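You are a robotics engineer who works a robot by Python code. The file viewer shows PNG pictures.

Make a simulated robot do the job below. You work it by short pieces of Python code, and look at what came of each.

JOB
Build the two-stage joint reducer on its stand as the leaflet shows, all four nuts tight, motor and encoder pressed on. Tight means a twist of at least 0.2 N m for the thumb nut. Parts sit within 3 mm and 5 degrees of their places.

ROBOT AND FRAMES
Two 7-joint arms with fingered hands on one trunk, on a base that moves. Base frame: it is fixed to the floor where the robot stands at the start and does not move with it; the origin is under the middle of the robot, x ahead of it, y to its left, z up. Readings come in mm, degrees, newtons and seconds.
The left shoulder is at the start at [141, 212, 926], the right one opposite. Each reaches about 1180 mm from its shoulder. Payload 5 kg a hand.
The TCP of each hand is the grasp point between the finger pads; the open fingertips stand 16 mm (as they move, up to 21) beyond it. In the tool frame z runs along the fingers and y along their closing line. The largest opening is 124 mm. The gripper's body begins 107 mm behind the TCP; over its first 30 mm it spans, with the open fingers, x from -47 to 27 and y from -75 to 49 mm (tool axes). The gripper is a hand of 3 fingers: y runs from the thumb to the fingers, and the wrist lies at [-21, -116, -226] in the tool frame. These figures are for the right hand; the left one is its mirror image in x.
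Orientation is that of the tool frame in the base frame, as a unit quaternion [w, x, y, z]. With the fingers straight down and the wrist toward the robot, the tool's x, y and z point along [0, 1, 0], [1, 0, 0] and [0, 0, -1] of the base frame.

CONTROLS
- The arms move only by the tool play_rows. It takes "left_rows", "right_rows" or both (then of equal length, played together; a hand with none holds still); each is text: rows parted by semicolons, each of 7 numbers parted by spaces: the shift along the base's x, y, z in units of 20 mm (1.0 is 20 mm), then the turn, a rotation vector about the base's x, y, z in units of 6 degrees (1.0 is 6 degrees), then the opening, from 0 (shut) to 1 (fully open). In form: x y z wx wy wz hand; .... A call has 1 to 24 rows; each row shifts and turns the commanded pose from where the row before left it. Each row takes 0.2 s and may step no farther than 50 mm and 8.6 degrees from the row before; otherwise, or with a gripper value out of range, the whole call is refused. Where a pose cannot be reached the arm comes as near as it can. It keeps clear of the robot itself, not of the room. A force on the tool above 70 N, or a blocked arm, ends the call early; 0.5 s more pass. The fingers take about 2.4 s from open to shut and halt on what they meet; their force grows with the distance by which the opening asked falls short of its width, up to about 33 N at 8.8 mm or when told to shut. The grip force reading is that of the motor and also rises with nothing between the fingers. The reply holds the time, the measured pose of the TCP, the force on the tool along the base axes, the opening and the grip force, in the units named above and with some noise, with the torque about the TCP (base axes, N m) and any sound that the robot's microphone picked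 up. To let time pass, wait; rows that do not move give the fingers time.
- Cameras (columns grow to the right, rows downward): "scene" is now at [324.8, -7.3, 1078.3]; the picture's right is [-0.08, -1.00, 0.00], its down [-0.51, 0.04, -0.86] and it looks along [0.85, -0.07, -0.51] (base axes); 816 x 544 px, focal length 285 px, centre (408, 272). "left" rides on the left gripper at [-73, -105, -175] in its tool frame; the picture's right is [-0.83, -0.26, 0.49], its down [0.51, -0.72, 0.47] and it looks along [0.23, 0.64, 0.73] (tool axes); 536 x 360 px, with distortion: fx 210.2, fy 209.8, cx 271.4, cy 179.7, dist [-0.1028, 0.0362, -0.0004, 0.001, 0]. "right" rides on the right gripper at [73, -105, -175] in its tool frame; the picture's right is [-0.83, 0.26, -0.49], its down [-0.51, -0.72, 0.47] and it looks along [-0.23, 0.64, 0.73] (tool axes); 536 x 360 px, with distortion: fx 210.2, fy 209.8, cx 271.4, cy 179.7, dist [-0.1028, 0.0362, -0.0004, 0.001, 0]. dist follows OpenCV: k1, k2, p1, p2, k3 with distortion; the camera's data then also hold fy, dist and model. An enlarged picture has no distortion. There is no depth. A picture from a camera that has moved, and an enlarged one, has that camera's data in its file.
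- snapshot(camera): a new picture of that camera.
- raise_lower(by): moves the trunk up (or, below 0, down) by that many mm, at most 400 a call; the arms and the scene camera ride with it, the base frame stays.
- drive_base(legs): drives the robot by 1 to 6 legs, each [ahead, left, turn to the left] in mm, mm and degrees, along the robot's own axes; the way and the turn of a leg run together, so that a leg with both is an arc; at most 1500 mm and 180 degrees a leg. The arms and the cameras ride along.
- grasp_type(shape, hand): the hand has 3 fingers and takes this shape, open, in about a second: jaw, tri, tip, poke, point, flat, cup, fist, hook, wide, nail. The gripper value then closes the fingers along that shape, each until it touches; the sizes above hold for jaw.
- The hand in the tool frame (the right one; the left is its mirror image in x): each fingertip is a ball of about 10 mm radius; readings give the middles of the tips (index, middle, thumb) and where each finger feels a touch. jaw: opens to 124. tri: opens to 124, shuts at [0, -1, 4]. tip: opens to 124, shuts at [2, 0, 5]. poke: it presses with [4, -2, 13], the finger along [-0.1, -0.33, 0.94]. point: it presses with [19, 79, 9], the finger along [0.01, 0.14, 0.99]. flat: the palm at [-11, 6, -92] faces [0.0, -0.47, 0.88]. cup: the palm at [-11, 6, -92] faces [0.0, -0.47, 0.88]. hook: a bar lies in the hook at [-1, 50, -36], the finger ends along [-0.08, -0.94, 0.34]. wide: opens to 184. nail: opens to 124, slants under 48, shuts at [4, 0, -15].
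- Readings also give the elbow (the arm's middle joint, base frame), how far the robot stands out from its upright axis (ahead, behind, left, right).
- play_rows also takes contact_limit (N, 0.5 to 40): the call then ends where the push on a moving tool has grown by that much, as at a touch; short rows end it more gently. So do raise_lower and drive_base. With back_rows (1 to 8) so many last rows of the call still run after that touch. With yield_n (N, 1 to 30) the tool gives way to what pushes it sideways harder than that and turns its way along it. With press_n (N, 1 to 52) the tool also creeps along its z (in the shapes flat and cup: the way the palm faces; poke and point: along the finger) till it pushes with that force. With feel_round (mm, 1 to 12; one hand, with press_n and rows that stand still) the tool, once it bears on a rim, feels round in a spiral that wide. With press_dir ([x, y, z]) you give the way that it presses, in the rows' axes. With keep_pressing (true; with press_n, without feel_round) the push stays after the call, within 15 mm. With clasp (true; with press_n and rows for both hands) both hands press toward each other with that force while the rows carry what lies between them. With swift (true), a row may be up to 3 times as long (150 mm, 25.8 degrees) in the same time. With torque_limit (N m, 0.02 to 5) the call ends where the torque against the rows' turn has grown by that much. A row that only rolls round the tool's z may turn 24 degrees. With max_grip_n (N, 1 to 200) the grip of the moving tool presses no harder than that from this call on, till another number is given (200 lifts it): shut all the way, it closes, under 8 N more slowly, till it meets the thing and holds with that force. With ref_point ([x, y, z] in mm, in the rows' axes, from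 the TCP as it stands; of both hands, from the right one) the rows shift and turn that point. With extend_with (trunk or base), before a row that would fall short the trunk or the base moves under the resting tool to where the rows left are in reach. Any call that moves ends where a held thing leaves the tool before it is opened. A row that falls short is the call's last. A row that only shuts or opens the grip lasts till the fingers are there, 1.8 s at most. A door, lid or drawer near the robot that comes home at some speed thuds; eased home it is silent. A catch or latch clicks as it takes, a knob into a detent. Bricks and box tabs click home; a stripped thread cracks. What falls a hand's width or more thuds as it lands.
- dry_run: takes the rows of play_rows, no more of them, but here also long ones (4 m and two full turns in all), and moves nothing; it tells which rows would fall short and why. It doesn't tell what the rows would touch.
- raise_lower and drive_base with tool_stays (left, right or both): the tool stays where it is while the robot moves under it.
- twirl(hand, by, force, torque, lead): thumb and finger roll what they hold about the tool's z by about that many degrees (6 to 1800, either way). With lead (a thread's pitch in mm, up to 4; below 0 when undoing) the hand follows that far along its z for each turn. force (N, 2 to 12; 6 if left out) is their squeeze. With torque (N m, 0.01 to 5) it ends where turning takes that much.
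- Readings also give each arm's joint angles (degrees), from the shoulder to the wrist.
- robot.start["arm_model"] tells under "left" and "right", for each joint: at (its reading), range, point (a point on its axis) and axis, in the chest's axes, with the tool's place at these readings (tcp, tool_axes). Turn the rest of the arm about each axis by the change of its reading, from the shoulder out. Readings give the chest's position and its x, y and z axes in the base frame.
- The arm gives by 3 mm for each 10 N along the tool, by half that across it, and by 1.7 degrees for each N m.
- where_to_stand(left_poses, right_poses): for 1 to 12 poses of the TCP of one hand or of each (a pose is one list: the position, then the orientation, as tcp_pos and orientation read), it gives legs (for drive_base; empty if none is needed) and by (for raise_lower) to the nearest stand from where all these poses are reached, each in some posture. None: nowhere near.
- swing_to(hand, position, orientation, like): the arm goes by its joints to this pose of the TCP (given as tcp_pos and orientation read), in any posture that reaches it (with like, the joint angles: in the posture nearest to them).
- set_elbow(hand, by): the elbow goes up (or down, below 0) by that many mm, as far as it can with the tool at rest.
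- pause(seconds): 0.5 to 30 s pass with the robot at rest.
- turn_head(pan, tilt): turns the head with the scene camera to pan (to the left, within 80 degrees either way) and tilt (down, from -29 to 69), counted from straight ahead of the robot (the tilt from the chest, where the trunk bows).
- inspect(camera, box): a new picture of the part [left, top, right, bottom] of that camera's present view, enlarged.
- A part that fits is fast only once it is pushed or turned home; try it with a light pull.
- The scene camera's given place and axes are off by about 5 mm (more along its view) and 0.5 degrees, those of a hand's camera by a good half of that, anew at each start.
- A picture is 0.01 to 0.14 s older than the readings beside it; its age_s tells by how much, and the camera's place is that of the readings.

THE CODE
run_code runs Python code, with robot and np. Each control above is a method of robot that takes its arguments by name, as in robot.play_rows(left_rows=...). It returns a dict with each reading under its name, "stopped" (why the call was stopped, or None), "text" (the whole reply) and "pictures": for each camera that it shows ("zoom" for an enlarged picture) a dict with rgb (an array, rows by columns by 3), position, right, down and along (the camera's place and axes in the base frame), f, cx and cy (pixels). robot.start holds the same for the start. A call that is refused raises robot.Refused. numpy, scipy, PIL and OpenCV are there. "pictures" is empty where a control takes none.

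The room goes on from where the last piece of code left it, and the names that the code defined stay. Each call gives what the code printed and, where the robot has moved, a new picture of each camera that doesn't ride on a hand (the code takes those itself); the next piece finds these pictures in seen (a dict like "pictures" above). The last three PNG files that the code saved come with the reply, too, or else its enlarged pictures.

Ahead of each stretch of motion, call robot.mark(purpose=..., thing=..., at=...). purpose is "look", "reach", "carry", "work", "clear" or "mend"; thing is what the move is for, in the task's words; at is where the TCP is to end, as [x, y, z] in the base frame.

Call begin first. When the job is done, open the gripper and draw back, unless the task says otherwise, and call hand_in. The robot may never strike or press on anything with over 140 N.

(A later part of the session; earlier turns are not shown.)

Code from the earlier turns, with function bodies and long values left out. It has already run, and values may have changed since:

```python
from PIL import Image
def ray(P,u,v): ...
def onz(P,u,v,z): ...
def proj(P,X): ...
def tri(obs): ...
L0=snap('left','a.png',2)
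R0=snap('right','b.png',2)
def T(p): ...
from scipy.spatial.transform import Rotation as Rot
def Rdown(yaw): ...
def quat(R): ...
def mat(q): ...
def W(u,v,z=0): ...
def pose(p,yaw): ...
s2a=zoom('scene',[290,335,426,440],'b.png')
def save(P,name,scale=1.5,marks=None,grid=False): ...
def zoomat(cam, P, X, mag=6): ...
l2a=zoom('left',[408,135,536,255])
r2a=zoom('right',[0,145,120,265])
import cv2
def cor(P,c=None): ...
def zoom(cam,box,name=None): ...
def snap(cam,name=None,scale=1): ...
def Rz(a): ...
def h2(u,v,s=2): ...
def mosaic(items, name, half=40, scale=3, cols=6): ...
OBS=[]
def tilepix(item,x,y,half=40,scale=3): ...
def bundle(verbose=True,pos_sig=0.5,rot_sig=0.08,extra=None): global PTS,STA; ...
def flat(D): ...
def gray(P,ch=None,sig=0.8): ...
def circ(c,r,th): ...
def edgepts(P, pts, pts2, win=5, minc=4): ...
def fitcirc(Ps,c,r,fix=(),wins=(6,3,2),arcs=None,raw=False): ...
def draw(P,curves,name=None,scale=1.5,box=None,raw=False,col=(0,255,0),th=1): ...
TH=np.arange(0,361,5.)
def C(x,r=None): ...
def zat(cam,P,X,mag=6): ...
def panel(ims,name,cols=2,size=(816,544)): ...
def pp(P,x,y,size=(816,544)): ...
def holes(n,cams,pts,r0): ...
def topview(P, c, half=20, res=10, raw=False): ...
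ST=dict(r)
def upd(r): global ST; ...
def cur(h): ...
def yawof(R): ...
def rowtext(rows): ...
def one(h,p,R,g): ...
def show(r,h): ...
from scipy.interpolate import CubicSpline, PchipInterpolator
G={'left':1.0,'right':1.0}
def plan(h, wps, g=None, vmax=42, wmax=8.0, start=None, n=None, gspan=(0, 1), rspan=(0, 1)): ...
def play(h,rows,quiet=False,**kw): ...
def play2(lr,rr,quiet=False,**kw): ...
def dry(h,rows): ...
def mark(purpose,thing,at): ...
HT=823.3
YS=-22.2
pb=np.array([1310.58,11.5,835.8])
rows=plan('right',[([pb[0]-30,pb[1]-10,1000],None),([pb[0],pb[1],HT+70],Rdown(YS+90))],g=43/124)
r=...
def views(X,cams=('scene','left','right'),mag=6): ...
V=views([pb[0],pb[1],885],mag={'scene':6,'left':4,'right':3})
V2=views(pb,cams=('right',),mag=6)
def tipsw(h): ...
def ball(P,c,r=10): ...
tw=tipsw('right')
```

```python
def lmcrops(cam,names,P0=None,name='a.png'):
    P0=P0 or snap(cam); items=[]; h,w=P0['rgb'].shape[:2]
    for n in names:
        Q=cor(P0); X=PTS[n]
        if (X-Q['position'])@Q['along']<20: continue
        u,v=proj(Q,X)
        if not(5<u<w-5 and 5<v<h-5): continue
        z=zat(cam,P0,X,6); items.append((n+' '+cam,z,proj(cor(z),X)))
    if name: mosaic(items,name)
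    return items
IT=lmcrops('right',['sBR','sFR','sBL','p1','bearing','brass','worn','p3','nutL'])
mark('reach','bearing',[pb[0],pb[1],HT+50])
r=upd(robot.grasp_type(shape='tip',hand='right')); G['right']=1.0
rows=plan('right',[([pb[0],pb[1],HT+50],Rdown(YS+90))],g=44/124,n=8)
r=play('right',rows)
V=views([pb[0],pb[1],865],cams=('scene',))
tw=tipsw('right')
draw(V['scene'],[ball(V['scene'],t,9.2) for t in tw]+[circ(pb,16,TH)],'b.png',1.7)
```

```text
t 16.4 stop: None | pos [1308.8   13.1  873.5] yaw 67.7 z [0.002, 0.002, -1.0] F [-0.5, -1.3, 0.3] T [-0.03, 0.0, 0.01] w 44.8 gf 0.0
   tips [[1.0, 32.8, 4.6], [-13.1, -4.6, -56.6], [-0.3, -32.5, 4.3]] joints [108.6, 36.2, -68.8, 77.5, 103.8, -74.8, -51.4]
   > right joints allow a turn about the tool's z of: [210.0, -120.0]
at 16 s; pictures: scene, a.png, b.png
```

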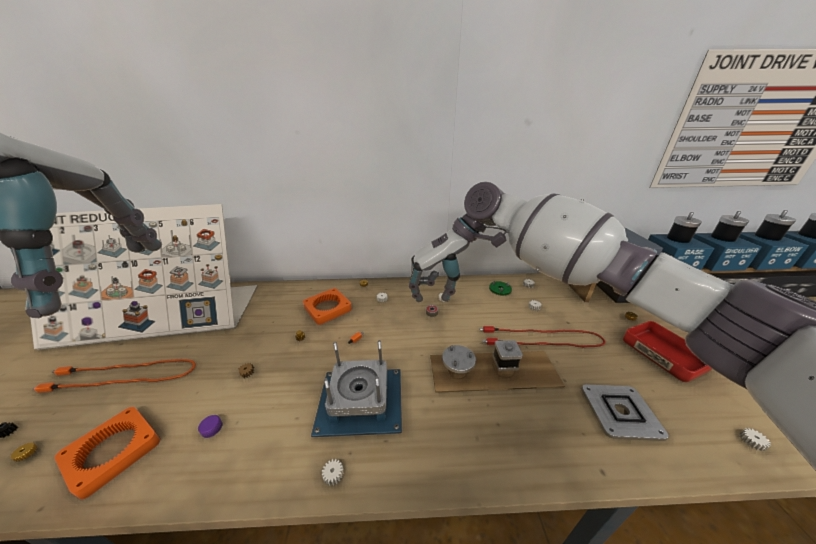

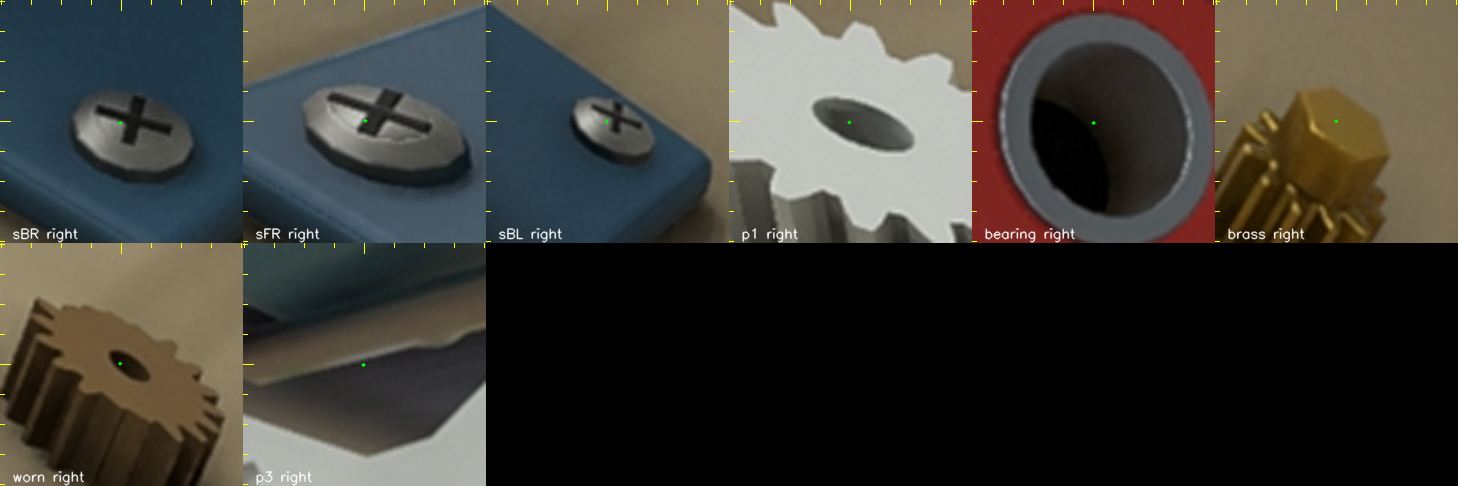

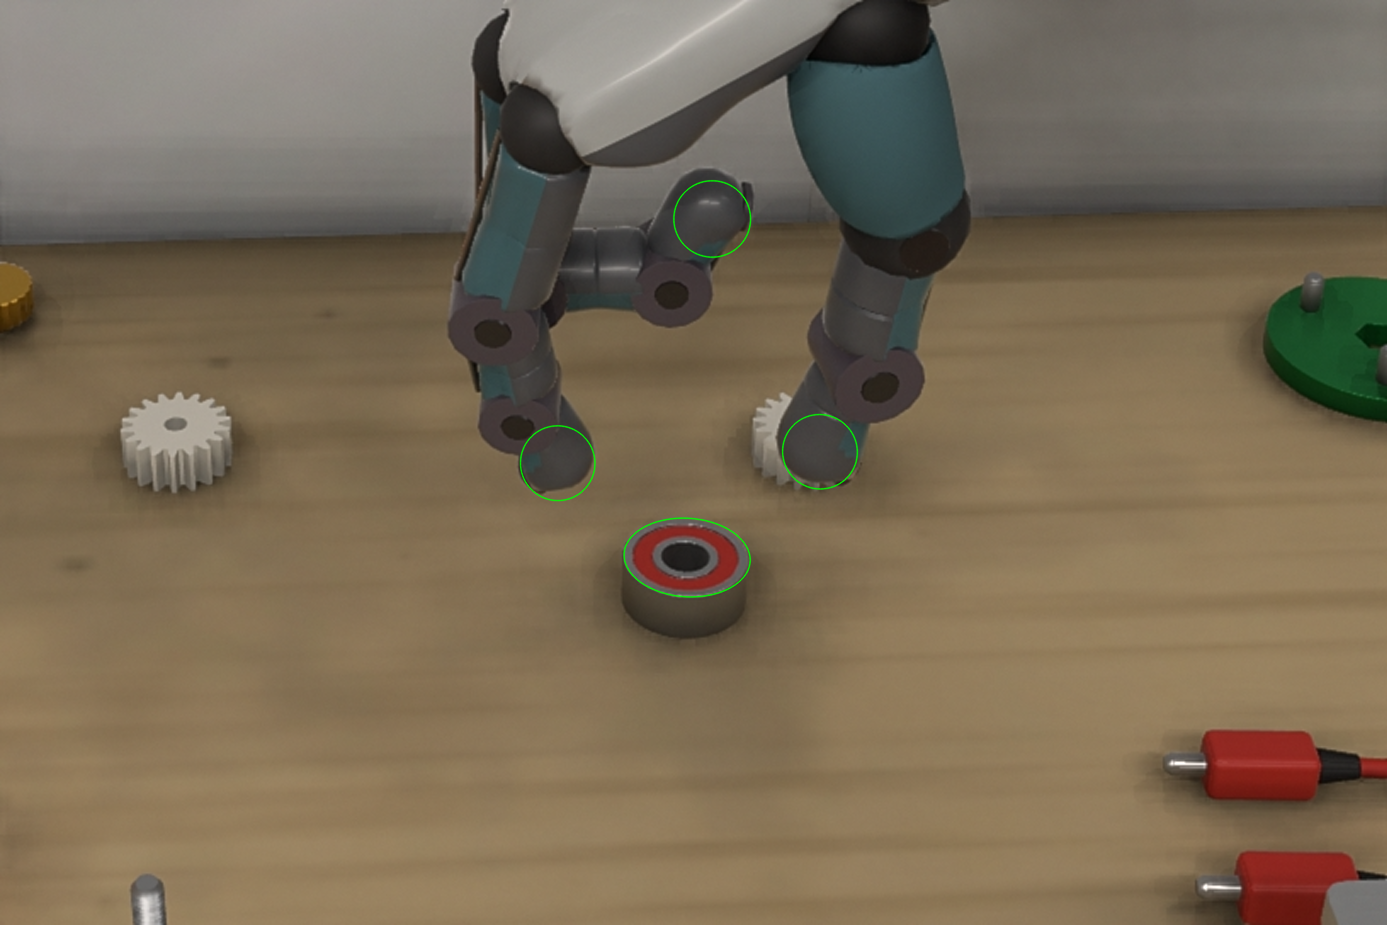

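```python
def addpicks(IT,picks,s=0.8):
    for i,(x,y) in picks.items(): OBS.append((IT[i][0].split()[0],IT[i][1],*tilepix(IT[i],x,y),s))
addpicks(IT,{0:(134,119),1:(380,111),2:(615,118),3:(863,123),4:(1110,129),5:(1346,120),6:(129,365)})
bundle(2,extra=flat)
def campose(P):
    Rn=np.array([P['right'],P['down'],P['along']],float).T; U,_,Vt=np.linalg.svd(Rn); return np.array(P['position'],float),U@Vt
for h,P in [('left',L0),('right',R0)]:
    p=np.array(robot.start[h+'_tcp_pos']); R=mat(robot.start[h+'_orientation']); c,Rc=campose(P)
    print(h,R.T@(c-p),np.round(R.T@Rc,4).tolist())
for h in ['left','right']:
    P=snap(h); p,R=cur(h); c,Rc=campose(P); print(h,R.T@(c-p),np.round(R.T@Rc,4).tolist())
IT=lmcrops('right',['sBR','sFR','sBL','p1','bearing','brass','worn','p2','nutB'])
d=robot.dry_run(right_rows='0 0 0 0 0 0 0.355'); print(d['text']); print(tipsw('right'))
```

```text
scene [-3.21, 0.94, 4.63, -0.07, -0.17, 0.49] [1.16, 1.91, 1.51, 0.07, 0.08, 0.07]
left [-2.43, -2.34, 2.53, -0.04, -0.15, -0.14] [1.56, 1.36, 1.85, 0.09, 0.11, 0.11]
right [0.14, 3.72, -1.17, 0.01, 0.09, -0.22] [1.16, 1.36, 1.67, 0.09, 0.08, 0.09]
rms 0.31132821474007816 bad []
bBL [1194.38  274.3   873.77] [1024.46  672.51  873.77] [1.04 0.96 2.28]
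bBR [1165.02  202.05  873.77] [1022.05  594.55  873.77] [0.96 0.93 2.28]
bFL [1122.33  303.77  873.76] [946.66 675.09 873.76] [1.   0.99 2.29]
bFR [1092.79  231.61  873.77] [944.05 597.15 873.77] [0.86 0.9  2.27]
bearing [1311.33   11.39  835.65] [1225.53  466.67  835.65] [0.8  0.79 2.25]
brass [1359.25  334.25  842.68] [1158.19  786.04  842.68] [0.96 0.97 2.23]
green [1321.75 -220.7   829.96] [1316.01  252.69  829.96] [1.17 1.11 2.35]
motor [1087.26  -32.22  892.29] [1030.62  347.87  892.29] [0.74 0.71 2.22]
nut4 [1080.7  -428.37  835.3 ] [1162.21  -25.84  835.3 ] [1.08 1.26 2.27]
nutB [1511.09  134.31  835.32] [1370.08  651.39  835.32] [1.13 0.98 2.27]
nutL [1273.65  759.    835.32] [ 930.24 1154.52  835.32] [1.43 1.69 2.28]
p1 [1043.14  324.32  834.07] [865.27 666.82 834.07] [0.83 0.87 2.21]
p2 [1423.09  108.46  834.1 ] [1296.57  596.55  834.1 ] [0.99 0.9  2.22]
p3 [1350.47  -48.03  834.07] [1282.89  424.57  834.07] [0.89 0.88 2.22]
p4 [1216.65 -247.25  834.1 ] [1226.7   191.25  834.1 ] [0.92 0.95 2.22]
p5 [1303.86 -311.11  834.09] [1330.67  161.7   834.09] [1.06 1.1  2.22]
sBL [1220.63  293.09  830.01] [1042.54  699.26  830.01] [0.83 0.89 2.21]
sBR [1170.81  170.79  829.97] [1038.35  567.26  829.97] [0.73 0.79 2.2 ]
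sFL [1117.09  334.98  829.95] [930.89 702.53 829.95] [0.87 0.9  2.21]
sFR [1066.94  212.92  830.05] [926.31 570.64 830.05] [0.76 0.8  2.2 ]
worn [1303.8   446.58  834.25] [1067.15  872.09  834.25] [1.03 1.07 2.26]
('left', np.float64(481.9), np.float64(265.3), np.float64(1301.8)) [0.02, -0.02, 0.0, -0.01, 0.01, 0.02]
('left', np.float64(1106.2), np.float64(484.9), np.float64(1299.5)) [-0.13, -0.09, 0.04, 0.0, -0.03, -0.03]
('right', np.float64(517.1), np.float64(-188.0), np.float64(1346.5)) [0.05, -0.03, -0.0, 0.02, 0.02, 0.01]
('right', np.float64(983.8), np.float64(48.0), np.float64(1346.8)) [0.11, 0.06, -0.17, -0.01, -0.0, -0.01]
('right', np.float64(1204.4), np.float64(-58.2), np.float64(1068.7)) [-0.16, 0.11, 0.15, -0.0, -0.01, -0.03]
('scene', np.float64(258.5), np.float64(-7.3), np.float64(1299.5)) [-0.06, -0.06, 0.07, 0.01, -0.01, 0.02]
('scene', np.float64(324.8), np.float64(-7.3), np.float64(1078.3)) [-0.02, -0.04, -0.03, -0.01, -0.01, 0.01]
('scene', np.float64(803.1), np.float64(305.0), np.float64(1299.4)) [0.03, 0.11, -0.02, -0.01, 0.01, -0.01]
left [ -72.55 -105.65 -175.65] [[-0.83, 0.5065, 0.2337], [-0.2612, -0.7231, 0.6394], [0.4928, 0.4697, 0.7325]]
right [  75.65 -102.65 -175.54] [[-0.829, -0.5088, -0.232], [0.2633, -0.7212, 0.6407], [-0.4933, 0.4701, 0.7319]]
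left [ -74.21 -105.39 -175.36] [[-0.83, 0.5064, 0.2339], [-0.2601, -0.7223, 0.6408], [0.4935, 0.471, 0.7312]]
right [  71.57 -103.88 -176.36] [[-0.8306, -0.5064, -0.2319], [0.2612, -0.7219, 0.6408], [-0.4919, 0.4716, 0.7319]]
every row is in reach
right fingertips at the last pose, as now bent (base frame): [[1321.0, 42.0, 869.0], [1320.0, 4.0, 931.0], [1297.0, -18.0, 870.0]]
[[1320.31   43.84  868.98]
 [1319.05    3.79  930.11]
 [1296.78  -17.08  869.12]]
at 16 s; pictures: scene, a.png
```

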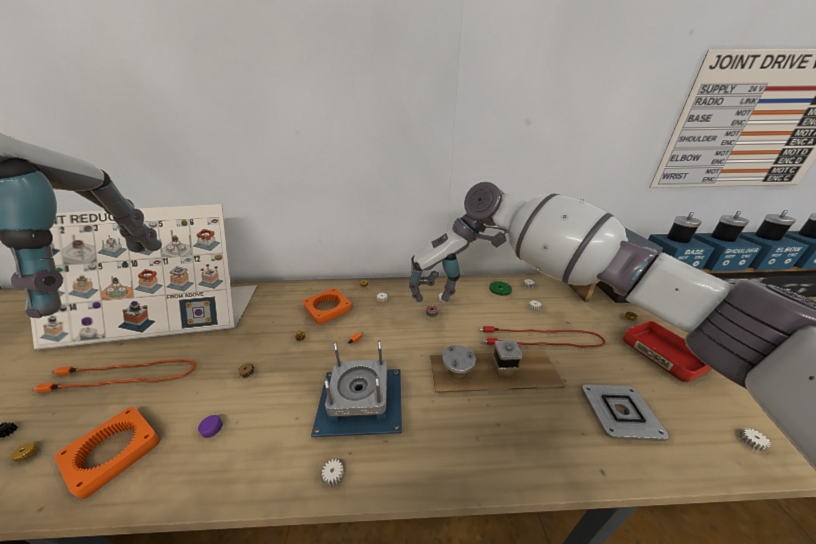

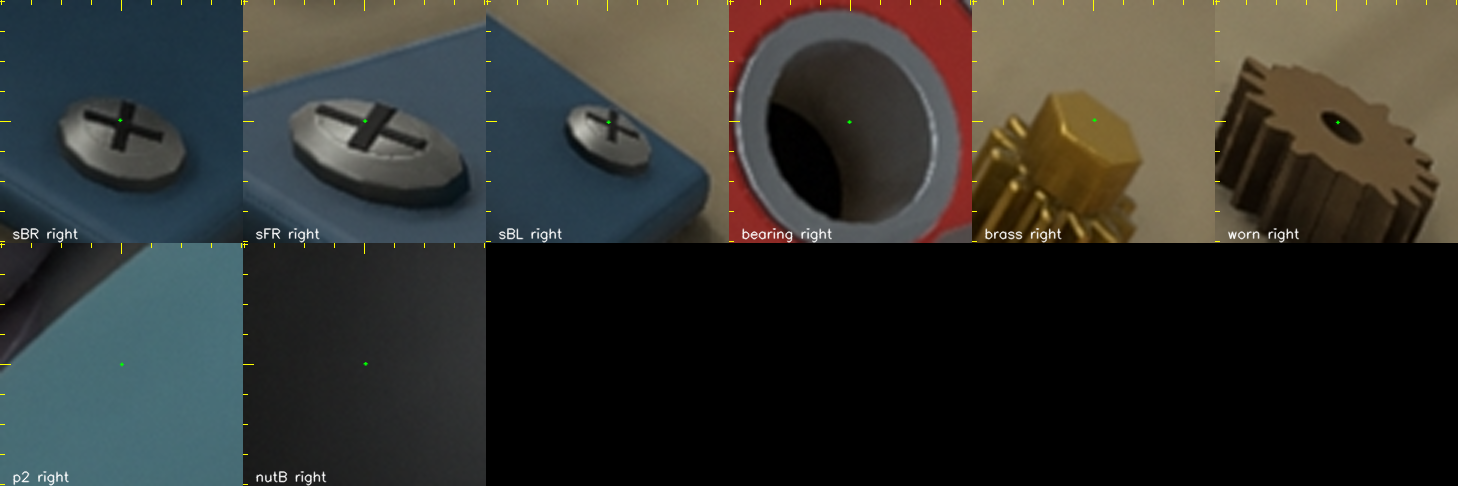

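```python
addpicks(IT,{0:(124,126),1:(376,124),2:(615,126),3:(851,131),4:(1091,127),5:(1341,127)})
bundle(1,extra=flat)
Mr=np.array([[-0.8300,-0.5068,-0.2329],[0.2613,-0.7222,0.6404],[-0.4928,0.4706,0.7319]]); U,_,Vt=np.linalg.svd(Mr); Mr=U@Vt
Ml=np.diag([-1,1,1.])@Mr@np.diag([-1,1,1.])
MNT={'right':(np.array([73,-105,-175.5]),Mr),'left':(np.array([-73,-105,-175.5]),Ml)}
def toolof(P):
    c,Rc=campose(P); m,M=MNT[P['cam']]; R=Rc@M.T; return c-R@m,R
def cur(h): return toolof(snap(h))
def where(h):
    p,R=cur(h); print(h,'tool',p,'yaw %.2f'%yawof(R),'z',np.round(R[:,2],4).tolist()); return p,R
where('left'); p,R=where('right')
pb=PTS['bearing'].copy(); print(pb)
Rg=Rdown(YS+90); pg=np.array([pb[0],pb[1],843])-Rg@[0.7,0,0]
mark('reach','bearing',[pg[0],pg[1],839])
r=play('right',plan('right',[(pg,Rg)],n=4)); where('right')
r=play('right',[[0,0,-2/20,0,0,0,G['right']]]*5,contact_limit=2.5); where('right')
```

```text
scene [-3.5, 0.83, 4.61, -0.08, -0.15, 0.48] [1.11, 1.89, 1.48, 0.07, 0.08, 0.07]
left [-2.49, -2.16, 2.7, -0.03, -0.15, -0.15] [1.53, 1.32, 1.82, 0.09, 0.11, 0.11]
right [-0.02, 3.33, -1.35, -0.01, 0.12, -0.27] [1.13, 1.31, 1.64, 0.09, 0.07, 0.09]
rms 0.35870640254081804 bad []
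left tool [1228.86  516.75 1125.79] yaw -19.90 z [-0.0007, -0.0009, -1.0]
right tool [1310.37   13.77  874.32] yaw 67.75 z [0.0014, 0.0025, -1.0]
[1311.49   11.43  835.52]
t 17.6 stop: None | pos [1310.5    9.7  841.7] yaw 67.9 z [-0.002, -0.008, -1.0] F [-0.6, 0.4, 0.4] T [-0.05, 0.02, 0.01] w 44.4 gf 0.0
   tips [[1.0, 32.8, 4.6], [-13.1, -4.6, -56.6], [-0.3, -32.5, 4.3]] joints [107.7, 36.1, -70.5, 76.7, 103.6, -73.0, -52.9]
   > right joints allow a turn about the tool's z of: [210.0, -120.0]
right tool [1311.32   10.95  842.42] yaw 67.78 z [-0.0038, -0.0054, -1.0]
t 19.2 stop: stopped in row 5 (right hand): the force on the tool changed by as much as was asked; the commanded pose now lies on the row's line, as far along as the tool got | pos [1309.9    9.6  838.1] yaw 67.7 z [-0.002, -0.008, -1.0] F [-0.6, -0.2, 0.4] T [0.03, 0.02, 0.03] w 44.5 gf 0.0
   tips [[1.0, 32.8, 4.6], [-13.1, -4.6, -56.6], [-0.3, -32.5, 4.3]] joints [107.2, 36.0, -70.3, 76.5, 103.3, -72.8, -53.2]
   > right_touch: [[3.8, 34.8, 17.4], -, -]
   > right joints allow a turn about the tool's z of: [210.0, -120.0]
   > stopped in row 5 (right hand): the force on the tool changed by as much as was asked; the commanded pose now lies on the row's line, as far along as the tool got
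right tool [1312.4    11.64  835.79] yaw 67.70 z [-0.0022, -0.0041, -1.0]
at 19 s; pictures: scene
```

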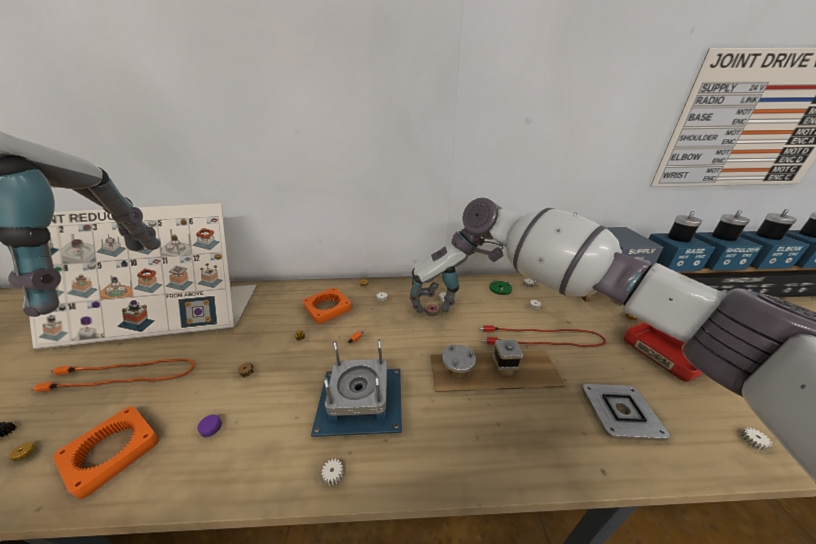

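```python
def tipsw(h):
    p,R=cur(h); return np.array([p+R@np.array(t) for t in ST[h+'_fingertips']])
V=views(pb,cams=('scene','right'),mag={'scene':6,'right':3.5})
tw=tipsw('right')
def crop(P,curves,X,half,out=700,**kw):
    c=proj(cor(P),X); half=int(half); l,t=int(c[0]-half),int(c[1]-half)
    Q=dict(P); Q['rgb']=cv2.getRectSubPix(P['rgb'],(2*half+1,2*half+1),(float(l+half),float(t+half))); Q['cx']=P['cx']-l; Q['cy']=P['cy']-t
    im=draw(Q,curves,scale=out/(2*half+1),**kw); return cv2.resize(im,(out,out))
def hs(ims,name): Image.fromarray(np.hstack(ims)).save(name)
hs([crop(V[c],[ball(V[c],t,9.2) for t in tw[[0,2]]]+[circ(pb,16,TH)],pb,170) for c in ('scene','right')],'a.png')
```

```text
at 19 s; pictures: a.png
```

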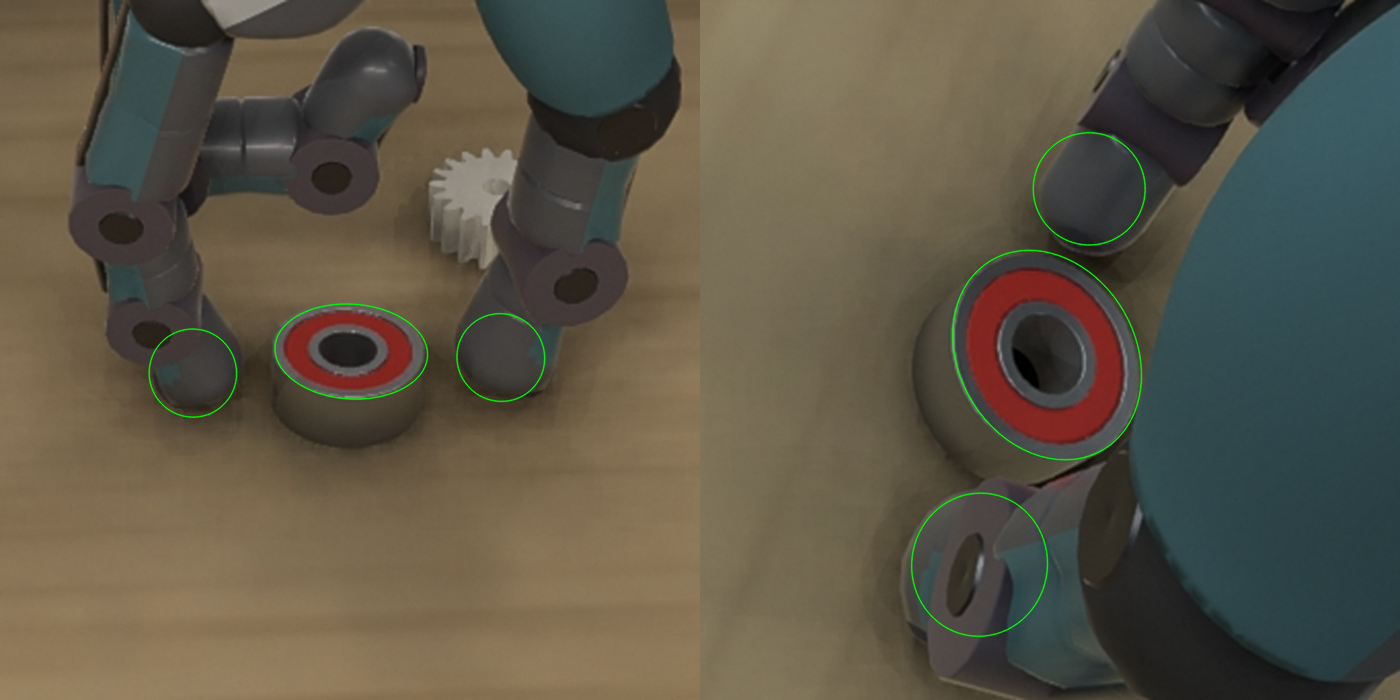

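```python
p,R=cur('right')
d=R@[0.8,0,0]+[0,0,2.0]
r=play('right',[[*(d/20),0,0,0,G['right']],[0,0,0,0,0,0,0]],max_grip_n=10); where('right')
r=upd(robot.pause(seconds=0.5)); show(r,'right')
V=views(pb,cams=('scene','right'),mag={'scene':6,'right':3.5})
tw=tipsw('right')
hs([crop(V[c],[ball(V[c],t,9.2) for t in tw[[0,2]]]+[circ(pb,16,TH)],pb,170) for c in ('scene','right')],'a.png')
```

```text
t 20.8 stop: None | pos [1311.     9.2  838.6] yaw 67.9 z [-0.002, -0.008, -1.0] F [0.0, 0.0, 0.3] T [0.01, -0.03, 0.01] w 29.0 gf 10.4
   tips [[1.6, 23.7, 5.3], [-13.2, -5.0, -63.8], [0.0, -23.9, 2.9]] joints [107.3, 36.1, -70.3, 76.8, 103.3, -72.9, -53.0]
   > right_touch: [[1.9, 16.1, 4.4], -, [0.7, -15.9, 5.4]]
   > right joints allow a turn about the tool's z of: [210.0, -120.0]
right tool [1311.22   11.49  838.96] yaw 67.69 z [-0.0044, -0.0053, -1.0]
t 21.3 stop: None | pos [1311.1    9.2  838.7] yaw 67.9 z [-0.002, -0.008, -1.0] F [-0.5, 0.5, -0.3] T [-0.01, -0.03, 0.02] w 26.9 gf 10.1
   tips [[1.6, 23.7, 5.3], [-13.3, -4.3, -68.1], [0.0, -23.9, 2.9]] joints [107.3, 36.1, -70.3, 76.8, 103.3, -72.9, -53.0]
   > left_mean force: [-0.34, -0.18, 0.0]
   > right_mean force: [-0.13, -0.02, 0.17]
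   > right_touch: [[1.0, 16.0, 5.3], -, [0.8, -16.0, 5.7]]
at 21 s; pictures: scene, a.png
```

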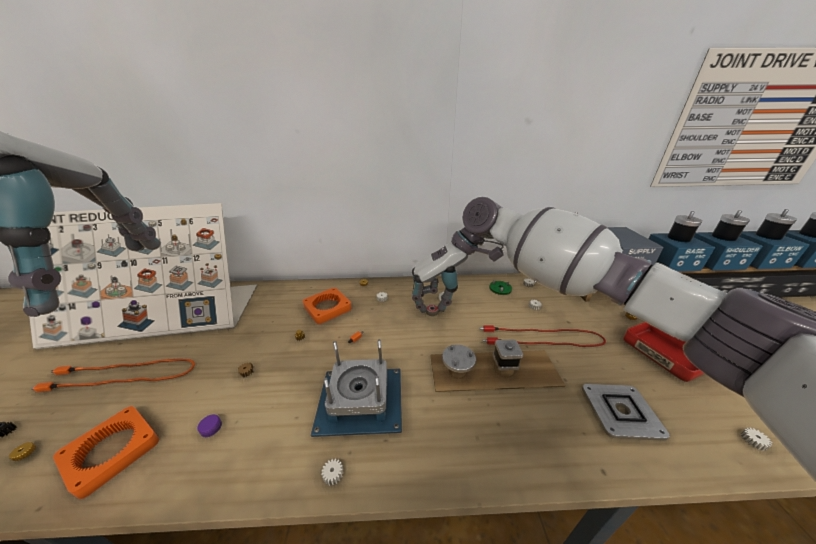

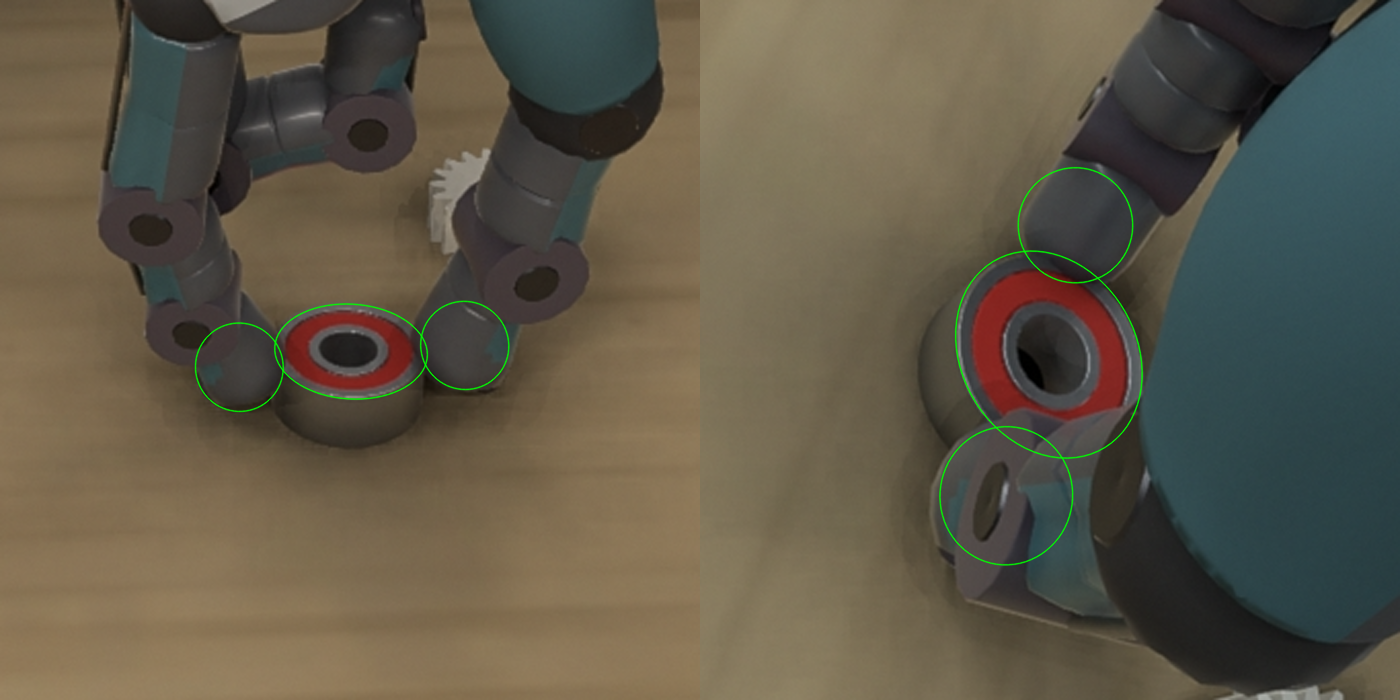

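```python
def stand():
    return np.mean([PTS[k] for k in ['bBL','bBR','bFL','bFR']],0)
cS=stand(); seat=fitcirc([s2a,l2a,r2a],[cS[0],cS[1],866],16.3); big=fitcirc([s2a,l2a,r2a],cS,36); print(cS,seat,big)
p,R=cur('right'); off=R.T@(pb-p); print('in hand',off)
tg=np.array([seat[0][0],seat[0][1],896])-Rg@off
mark('carry','bearing',[tg[0],tg[1],tg[2]-22])
rows=plan('right',[(p+[0,0,30],None),(p+[-25,35,115],None),(tg+[25,-35,80],None),(tg+[0,0,45],None),(tg,Rg)],vmax=35)
print(len(rows))
if dry('right',rows): r=play('right',rows)
p,R=where('right'); X=p+R@off
V=views(X,mag={'scene':6,'left':5,'right':3})
hs([crop(V[c],[circ(X,13.47,TH),C(seat[0])],X,170,600) for c in ('scene','left','right')],'a.png')
```

```text
[1143.71  253.07  873.74] (array([1143.82,  253.06,  866.13,   16.27]), 0.29, 270) (array([1143.79,  253.03,  874.11,   35.92]), 0.3, 261)
in hand [-0.28  0.04  3.46]
19
t 24.4 stop: stopped in row 14 (right hand): the held thing left the tool; the commanded pose is now the measured one | pos [1195.9  174.8  977.7] yaw 68.1 z [0.001, -0.006, -1.0] F [-0.1, -0.1, -0.2] T [0.03, 0.01, -0.01] w 9.4 gf 0.0
   tips [[1.7, 17.7, 6.2], [-12.9, -4.2, -57.3], [-0.3, -15.7, 3.7]] joints [114.5, 38.3, -69.2, 106.0, 100.4, -72.2, -22.2]
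   > right joints allow a turn about the tool's z of: [210.0, -150.0]
   > heard: thud
   > stopped in row 14 (right hand): the held thing left the tool; the commanded pose is now the measured one
right tool [1196.09  177.99  978.35] yaw 68.17 z [-0.0001, -0.0047, -1.0]
at 25 s; pictures: scene, a.png
```

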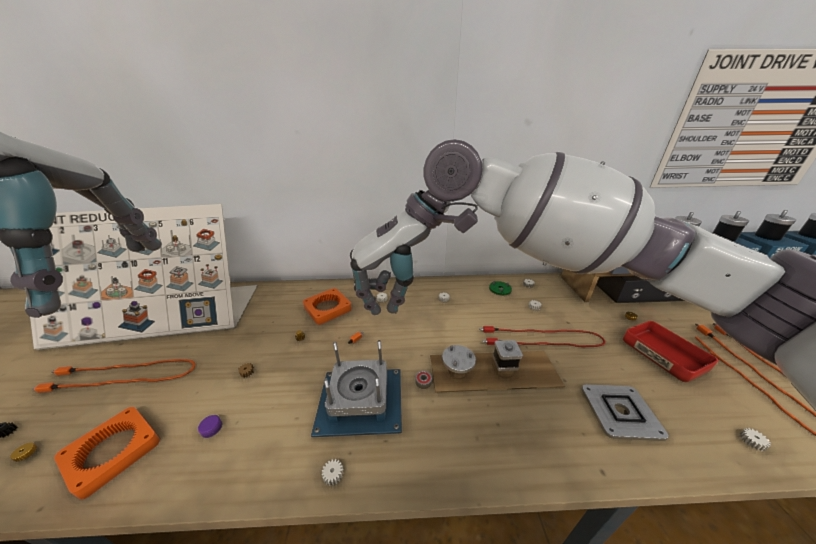

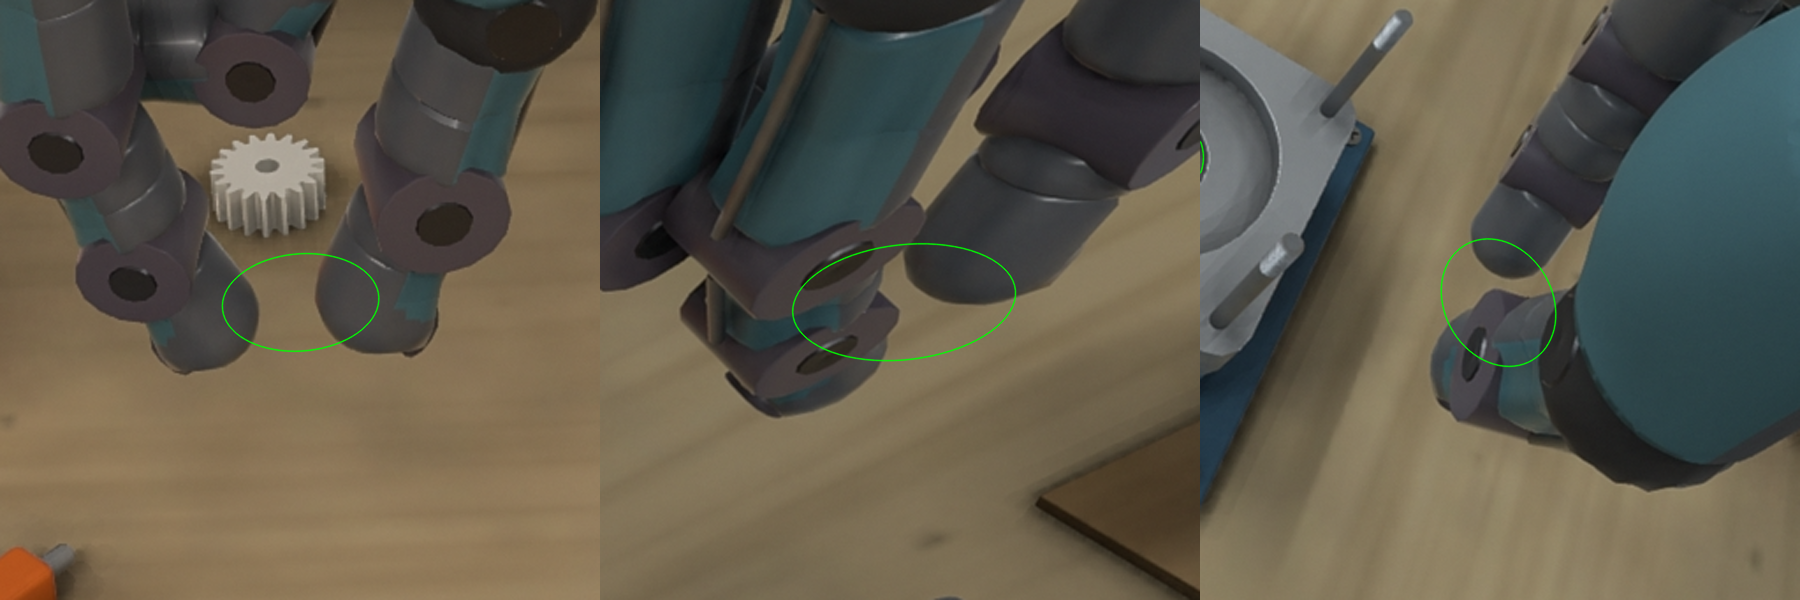

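```python
Sx=snap('scene'); X=onz(cor(Sx),424,378,838); print(X,T(X))
V=views(X,mag={'scene':6,'left':5,'right':3})
panel([V['scene'],V['left'],V['right'],V['right0']],'a.png')
```

```text
[1128.02  130.54  838.  ] [1012.23  514.65  838.  ]
at 25 s; pictures: a.png
```

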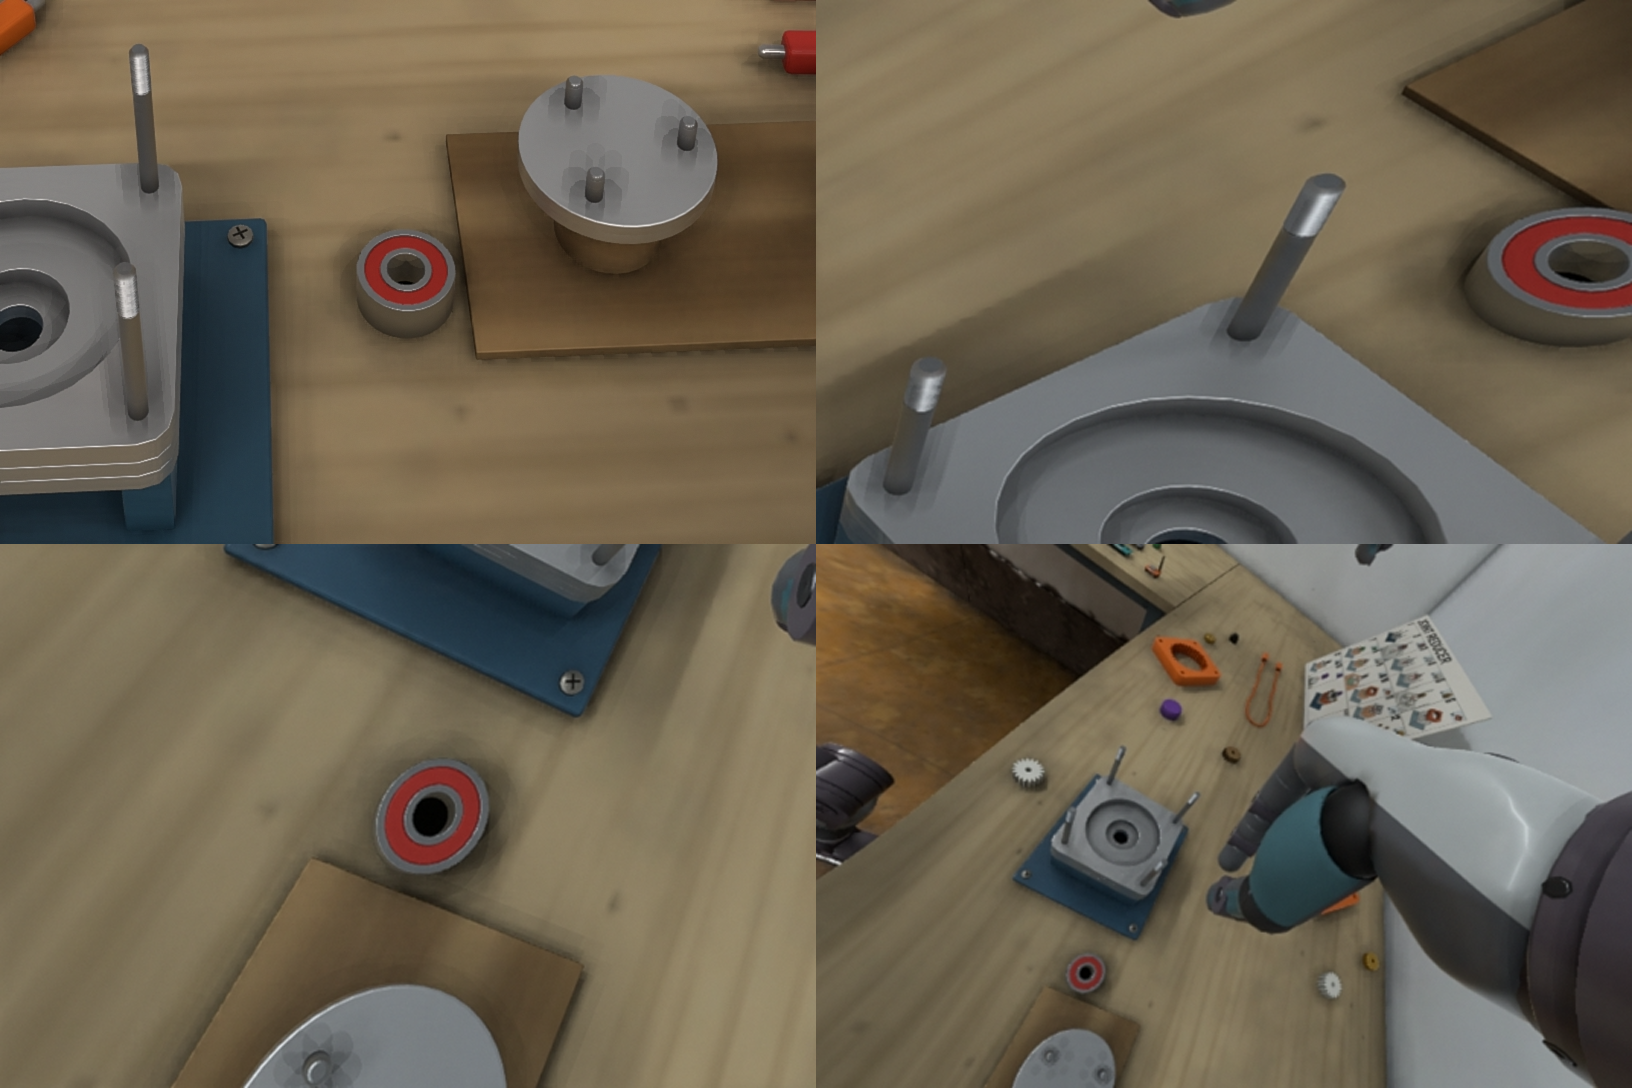

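```python
X,e=tri([pp(V['scene'],406,269),pp(V['right'],433,817)])
bf=fitcirc([V['scene'],V['left'],V['right']],X,13.47,wins=(4,2)); print(X,e,bf)
pb=bf[0][:3].copy()
print('board',[T(onz(*pp(V['scene'],x,y),826)) for x,y in [(447,134),(477,354)]],T(pb))
Rg=Rdown(YS+22)
mark('mend','bearing',[pb[0],pb[1],837])
r=upd(robot.grasp_type(shape='tri',hand='right')); G['right']=1.0
p,R=cur('right')
rows=plan('right',[([pb[0]+10,pb[1]+3,950],None),([pb[0],pb[1],900],None),([pb[0],pb[1],868],Rg)],g=46/124,gspan=(0,.65),rspan=(0,.8))
print(len(rows))
if dry('right',rows): r=play('right',rows)
where('right')
V=views(pb+[0,0,15],mag={'scene':6,'left':5,'right':3})
tw=tipsw('right')
hs([crop(V[c],[ball(V[c],t,9.2) for t in tw]+[circ(pb,16,TH)],pb+[0,0,15],170,600) for c in ('scene','left','right')],'a.png')
```

```text
[1132.62  128.59  833.08] [0.18, 0.18] (array([1132.29,  129.17,  834.03,   13.56]), 0.07, 213)
board [array([1079.81,  492.12,  826.  ]), array([989.22, 495.3 , 826.  ])] [1016.71  514.84  834.03]
15
t 29.1 stop: None | pos [1131.2  126.6  869.6] yaw -0.2 z [-0.001, -0.004, -1.0] F [0.2, -0.1, 0.0] T [-0.01, -0.03, -0.01] w 45.0 gf 0.0
   tips [[11.8, 31.7, 5.3], [-13.2, 31.7, 5.9], [-0.3, -34.6, 4.2]] joints [108.8, 48.8, -78.6, 131.3, 49.7, -79.0, 62.8]
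   > right joints allow a turn about the tool's z of: [100.0, -230.0]
right tool [1131.99  129.74  868.21] yaw -0.27 z [0.0013, -0.0049, -1.0]
at 29 s; pictures: scene, a.png
```

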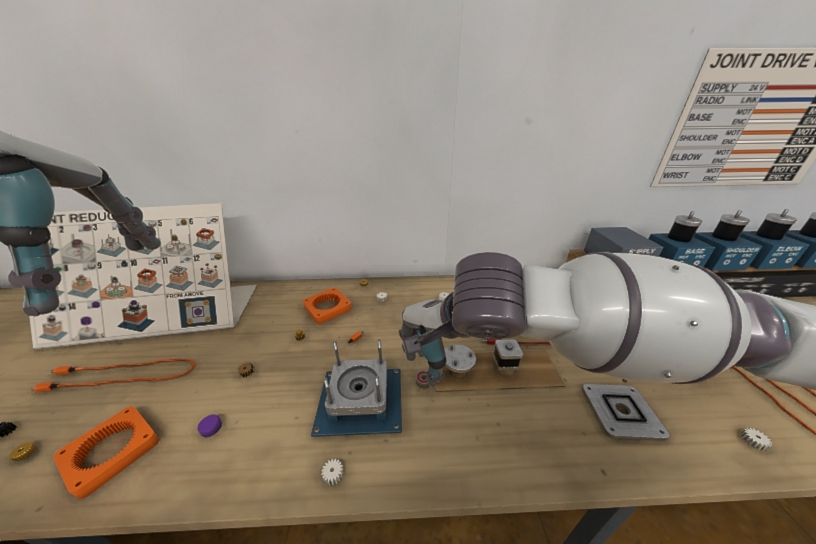

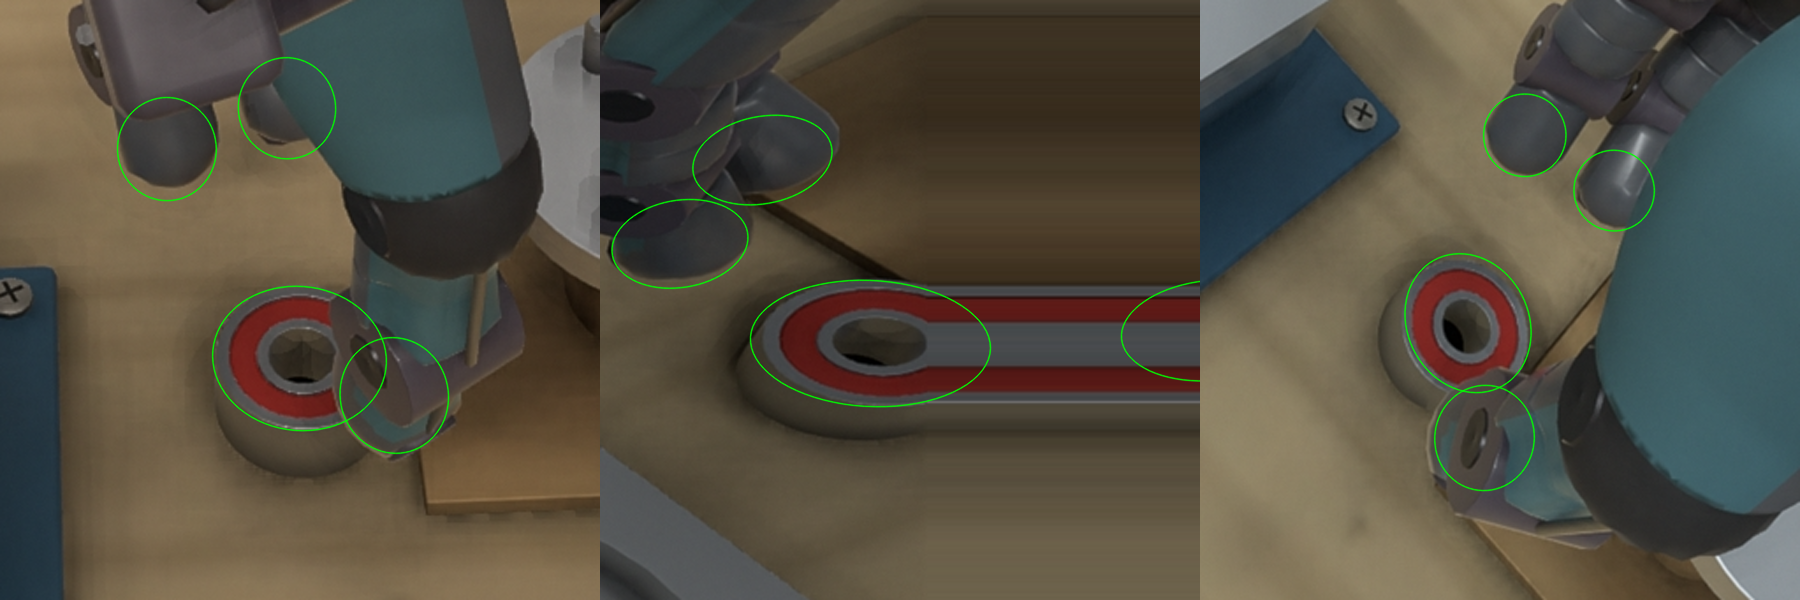

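```python
bf=fitcirc([V['scene'],V['left'],V['right']],pb,13.47,wins=(4,2)); print(bf)
pg=np.array([pb[0],pb[1],838.6])-Rg@[-0.5,0.3,0]
r=play('right',plan('right',[(pg,Rg)],n=4)); where('right')
r=play('right',[[0,0,0,0,0,0,0]],max_grip_n=7); where('right')
r=upd(robot.pause(seconds=0.5)); show(r,'right')
V=views(pb,mag={'scene':6,'left':5,'right':3})
tw=tipsw('right')
hs([crop(V[c],[ball(V[c],t,9.2) for t in tw]+[circ(pb,16,TH)],pb,170,600) for c in ('scene','left','right')],'a.png')
```

```text
(array([1131.12,  129.6 ,  835.69,   13.27]), 0.16, 157)
t 30.3 stop: None | pos [1131.2  127.1  840. ] yaw -0.3 z [-0.004, 0.007, -1.0] F [-0.7, -0.5, 0.3] T [0.03, 0.0, -0.01] w 45.0 gf 0.0
   tips [[11.8, 31.7, 5.3], [-13.2, 31.7, 5.9], [-0.3, -34.6, 4.2]] joints [106.4, 49.0, -80.3, 130.5, 46.7, -76.5, 63.2]
   > right joints allow a turn about the tool's z of: [100.0, -230.0]
right tool [1132.46  128.12  838.71] yaw -0.23 z [-0.0025, 0.006, -1.0]
t 31.6 stop: None | pos [1131.2  127.1  840.2] yaw -0.3 z [-0.004, 0.007, -1.0] F [-0.6, 0.2, 0.4] T [-0.01, -0.04, -0.05] w 21.2 gf 4.6
   tips [[11.6, 19.1, 5.8], [-12.5, 21.2, 4.5], [0.3, -25.2, 4.8]] joints [106.4, 49.0, -80.3, 130.5, 46.7, -76.5, 63.2]
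   > left_mean force: [-0.2, 0.02, 0.03]
   > right_mean force: [0.03, -0.07, 0.04]
   > right_touch: [[8.3, 11.9, 6.2], [-7.8, 12.7, 6.5], [0.4, -17.0, 5.9]]
   > right joints allow a turn about the tool's z of: [100.0, -230.0]
right tool [1132.45  128.16  838.98] yaw -0.23 z [-0.0026, 0.0062, -1.0]
t 32.1 stop: None | pos [1131.1  127.1  840.3] yaw -0.3 z [-0.004, 0.007, -1.0] F [-0.5, 0.5, 0.6] T [0.01, 0.0, 0.0] w 20.5 gf 5.7
   tips [[11.6, 19.1, 5.8], [-12.5, 21.2, 4.5], [0.3, -25.2, 4.8]] joints [106.4, 49.1, -80.3, 130.5, 46.7, -76.5, 63.2]
   > left_mean force: [-0.12, 0.29, -0.11]
   > right_mean force: [-0.02, 0.0, 0.51]
   > right_touch: [[8.5, 11.6, 5.9], [-7.8, 13.0, 5.5], [0.3, -15.9, 5.3]]
at 32 s; pictures: scene, a.png
```

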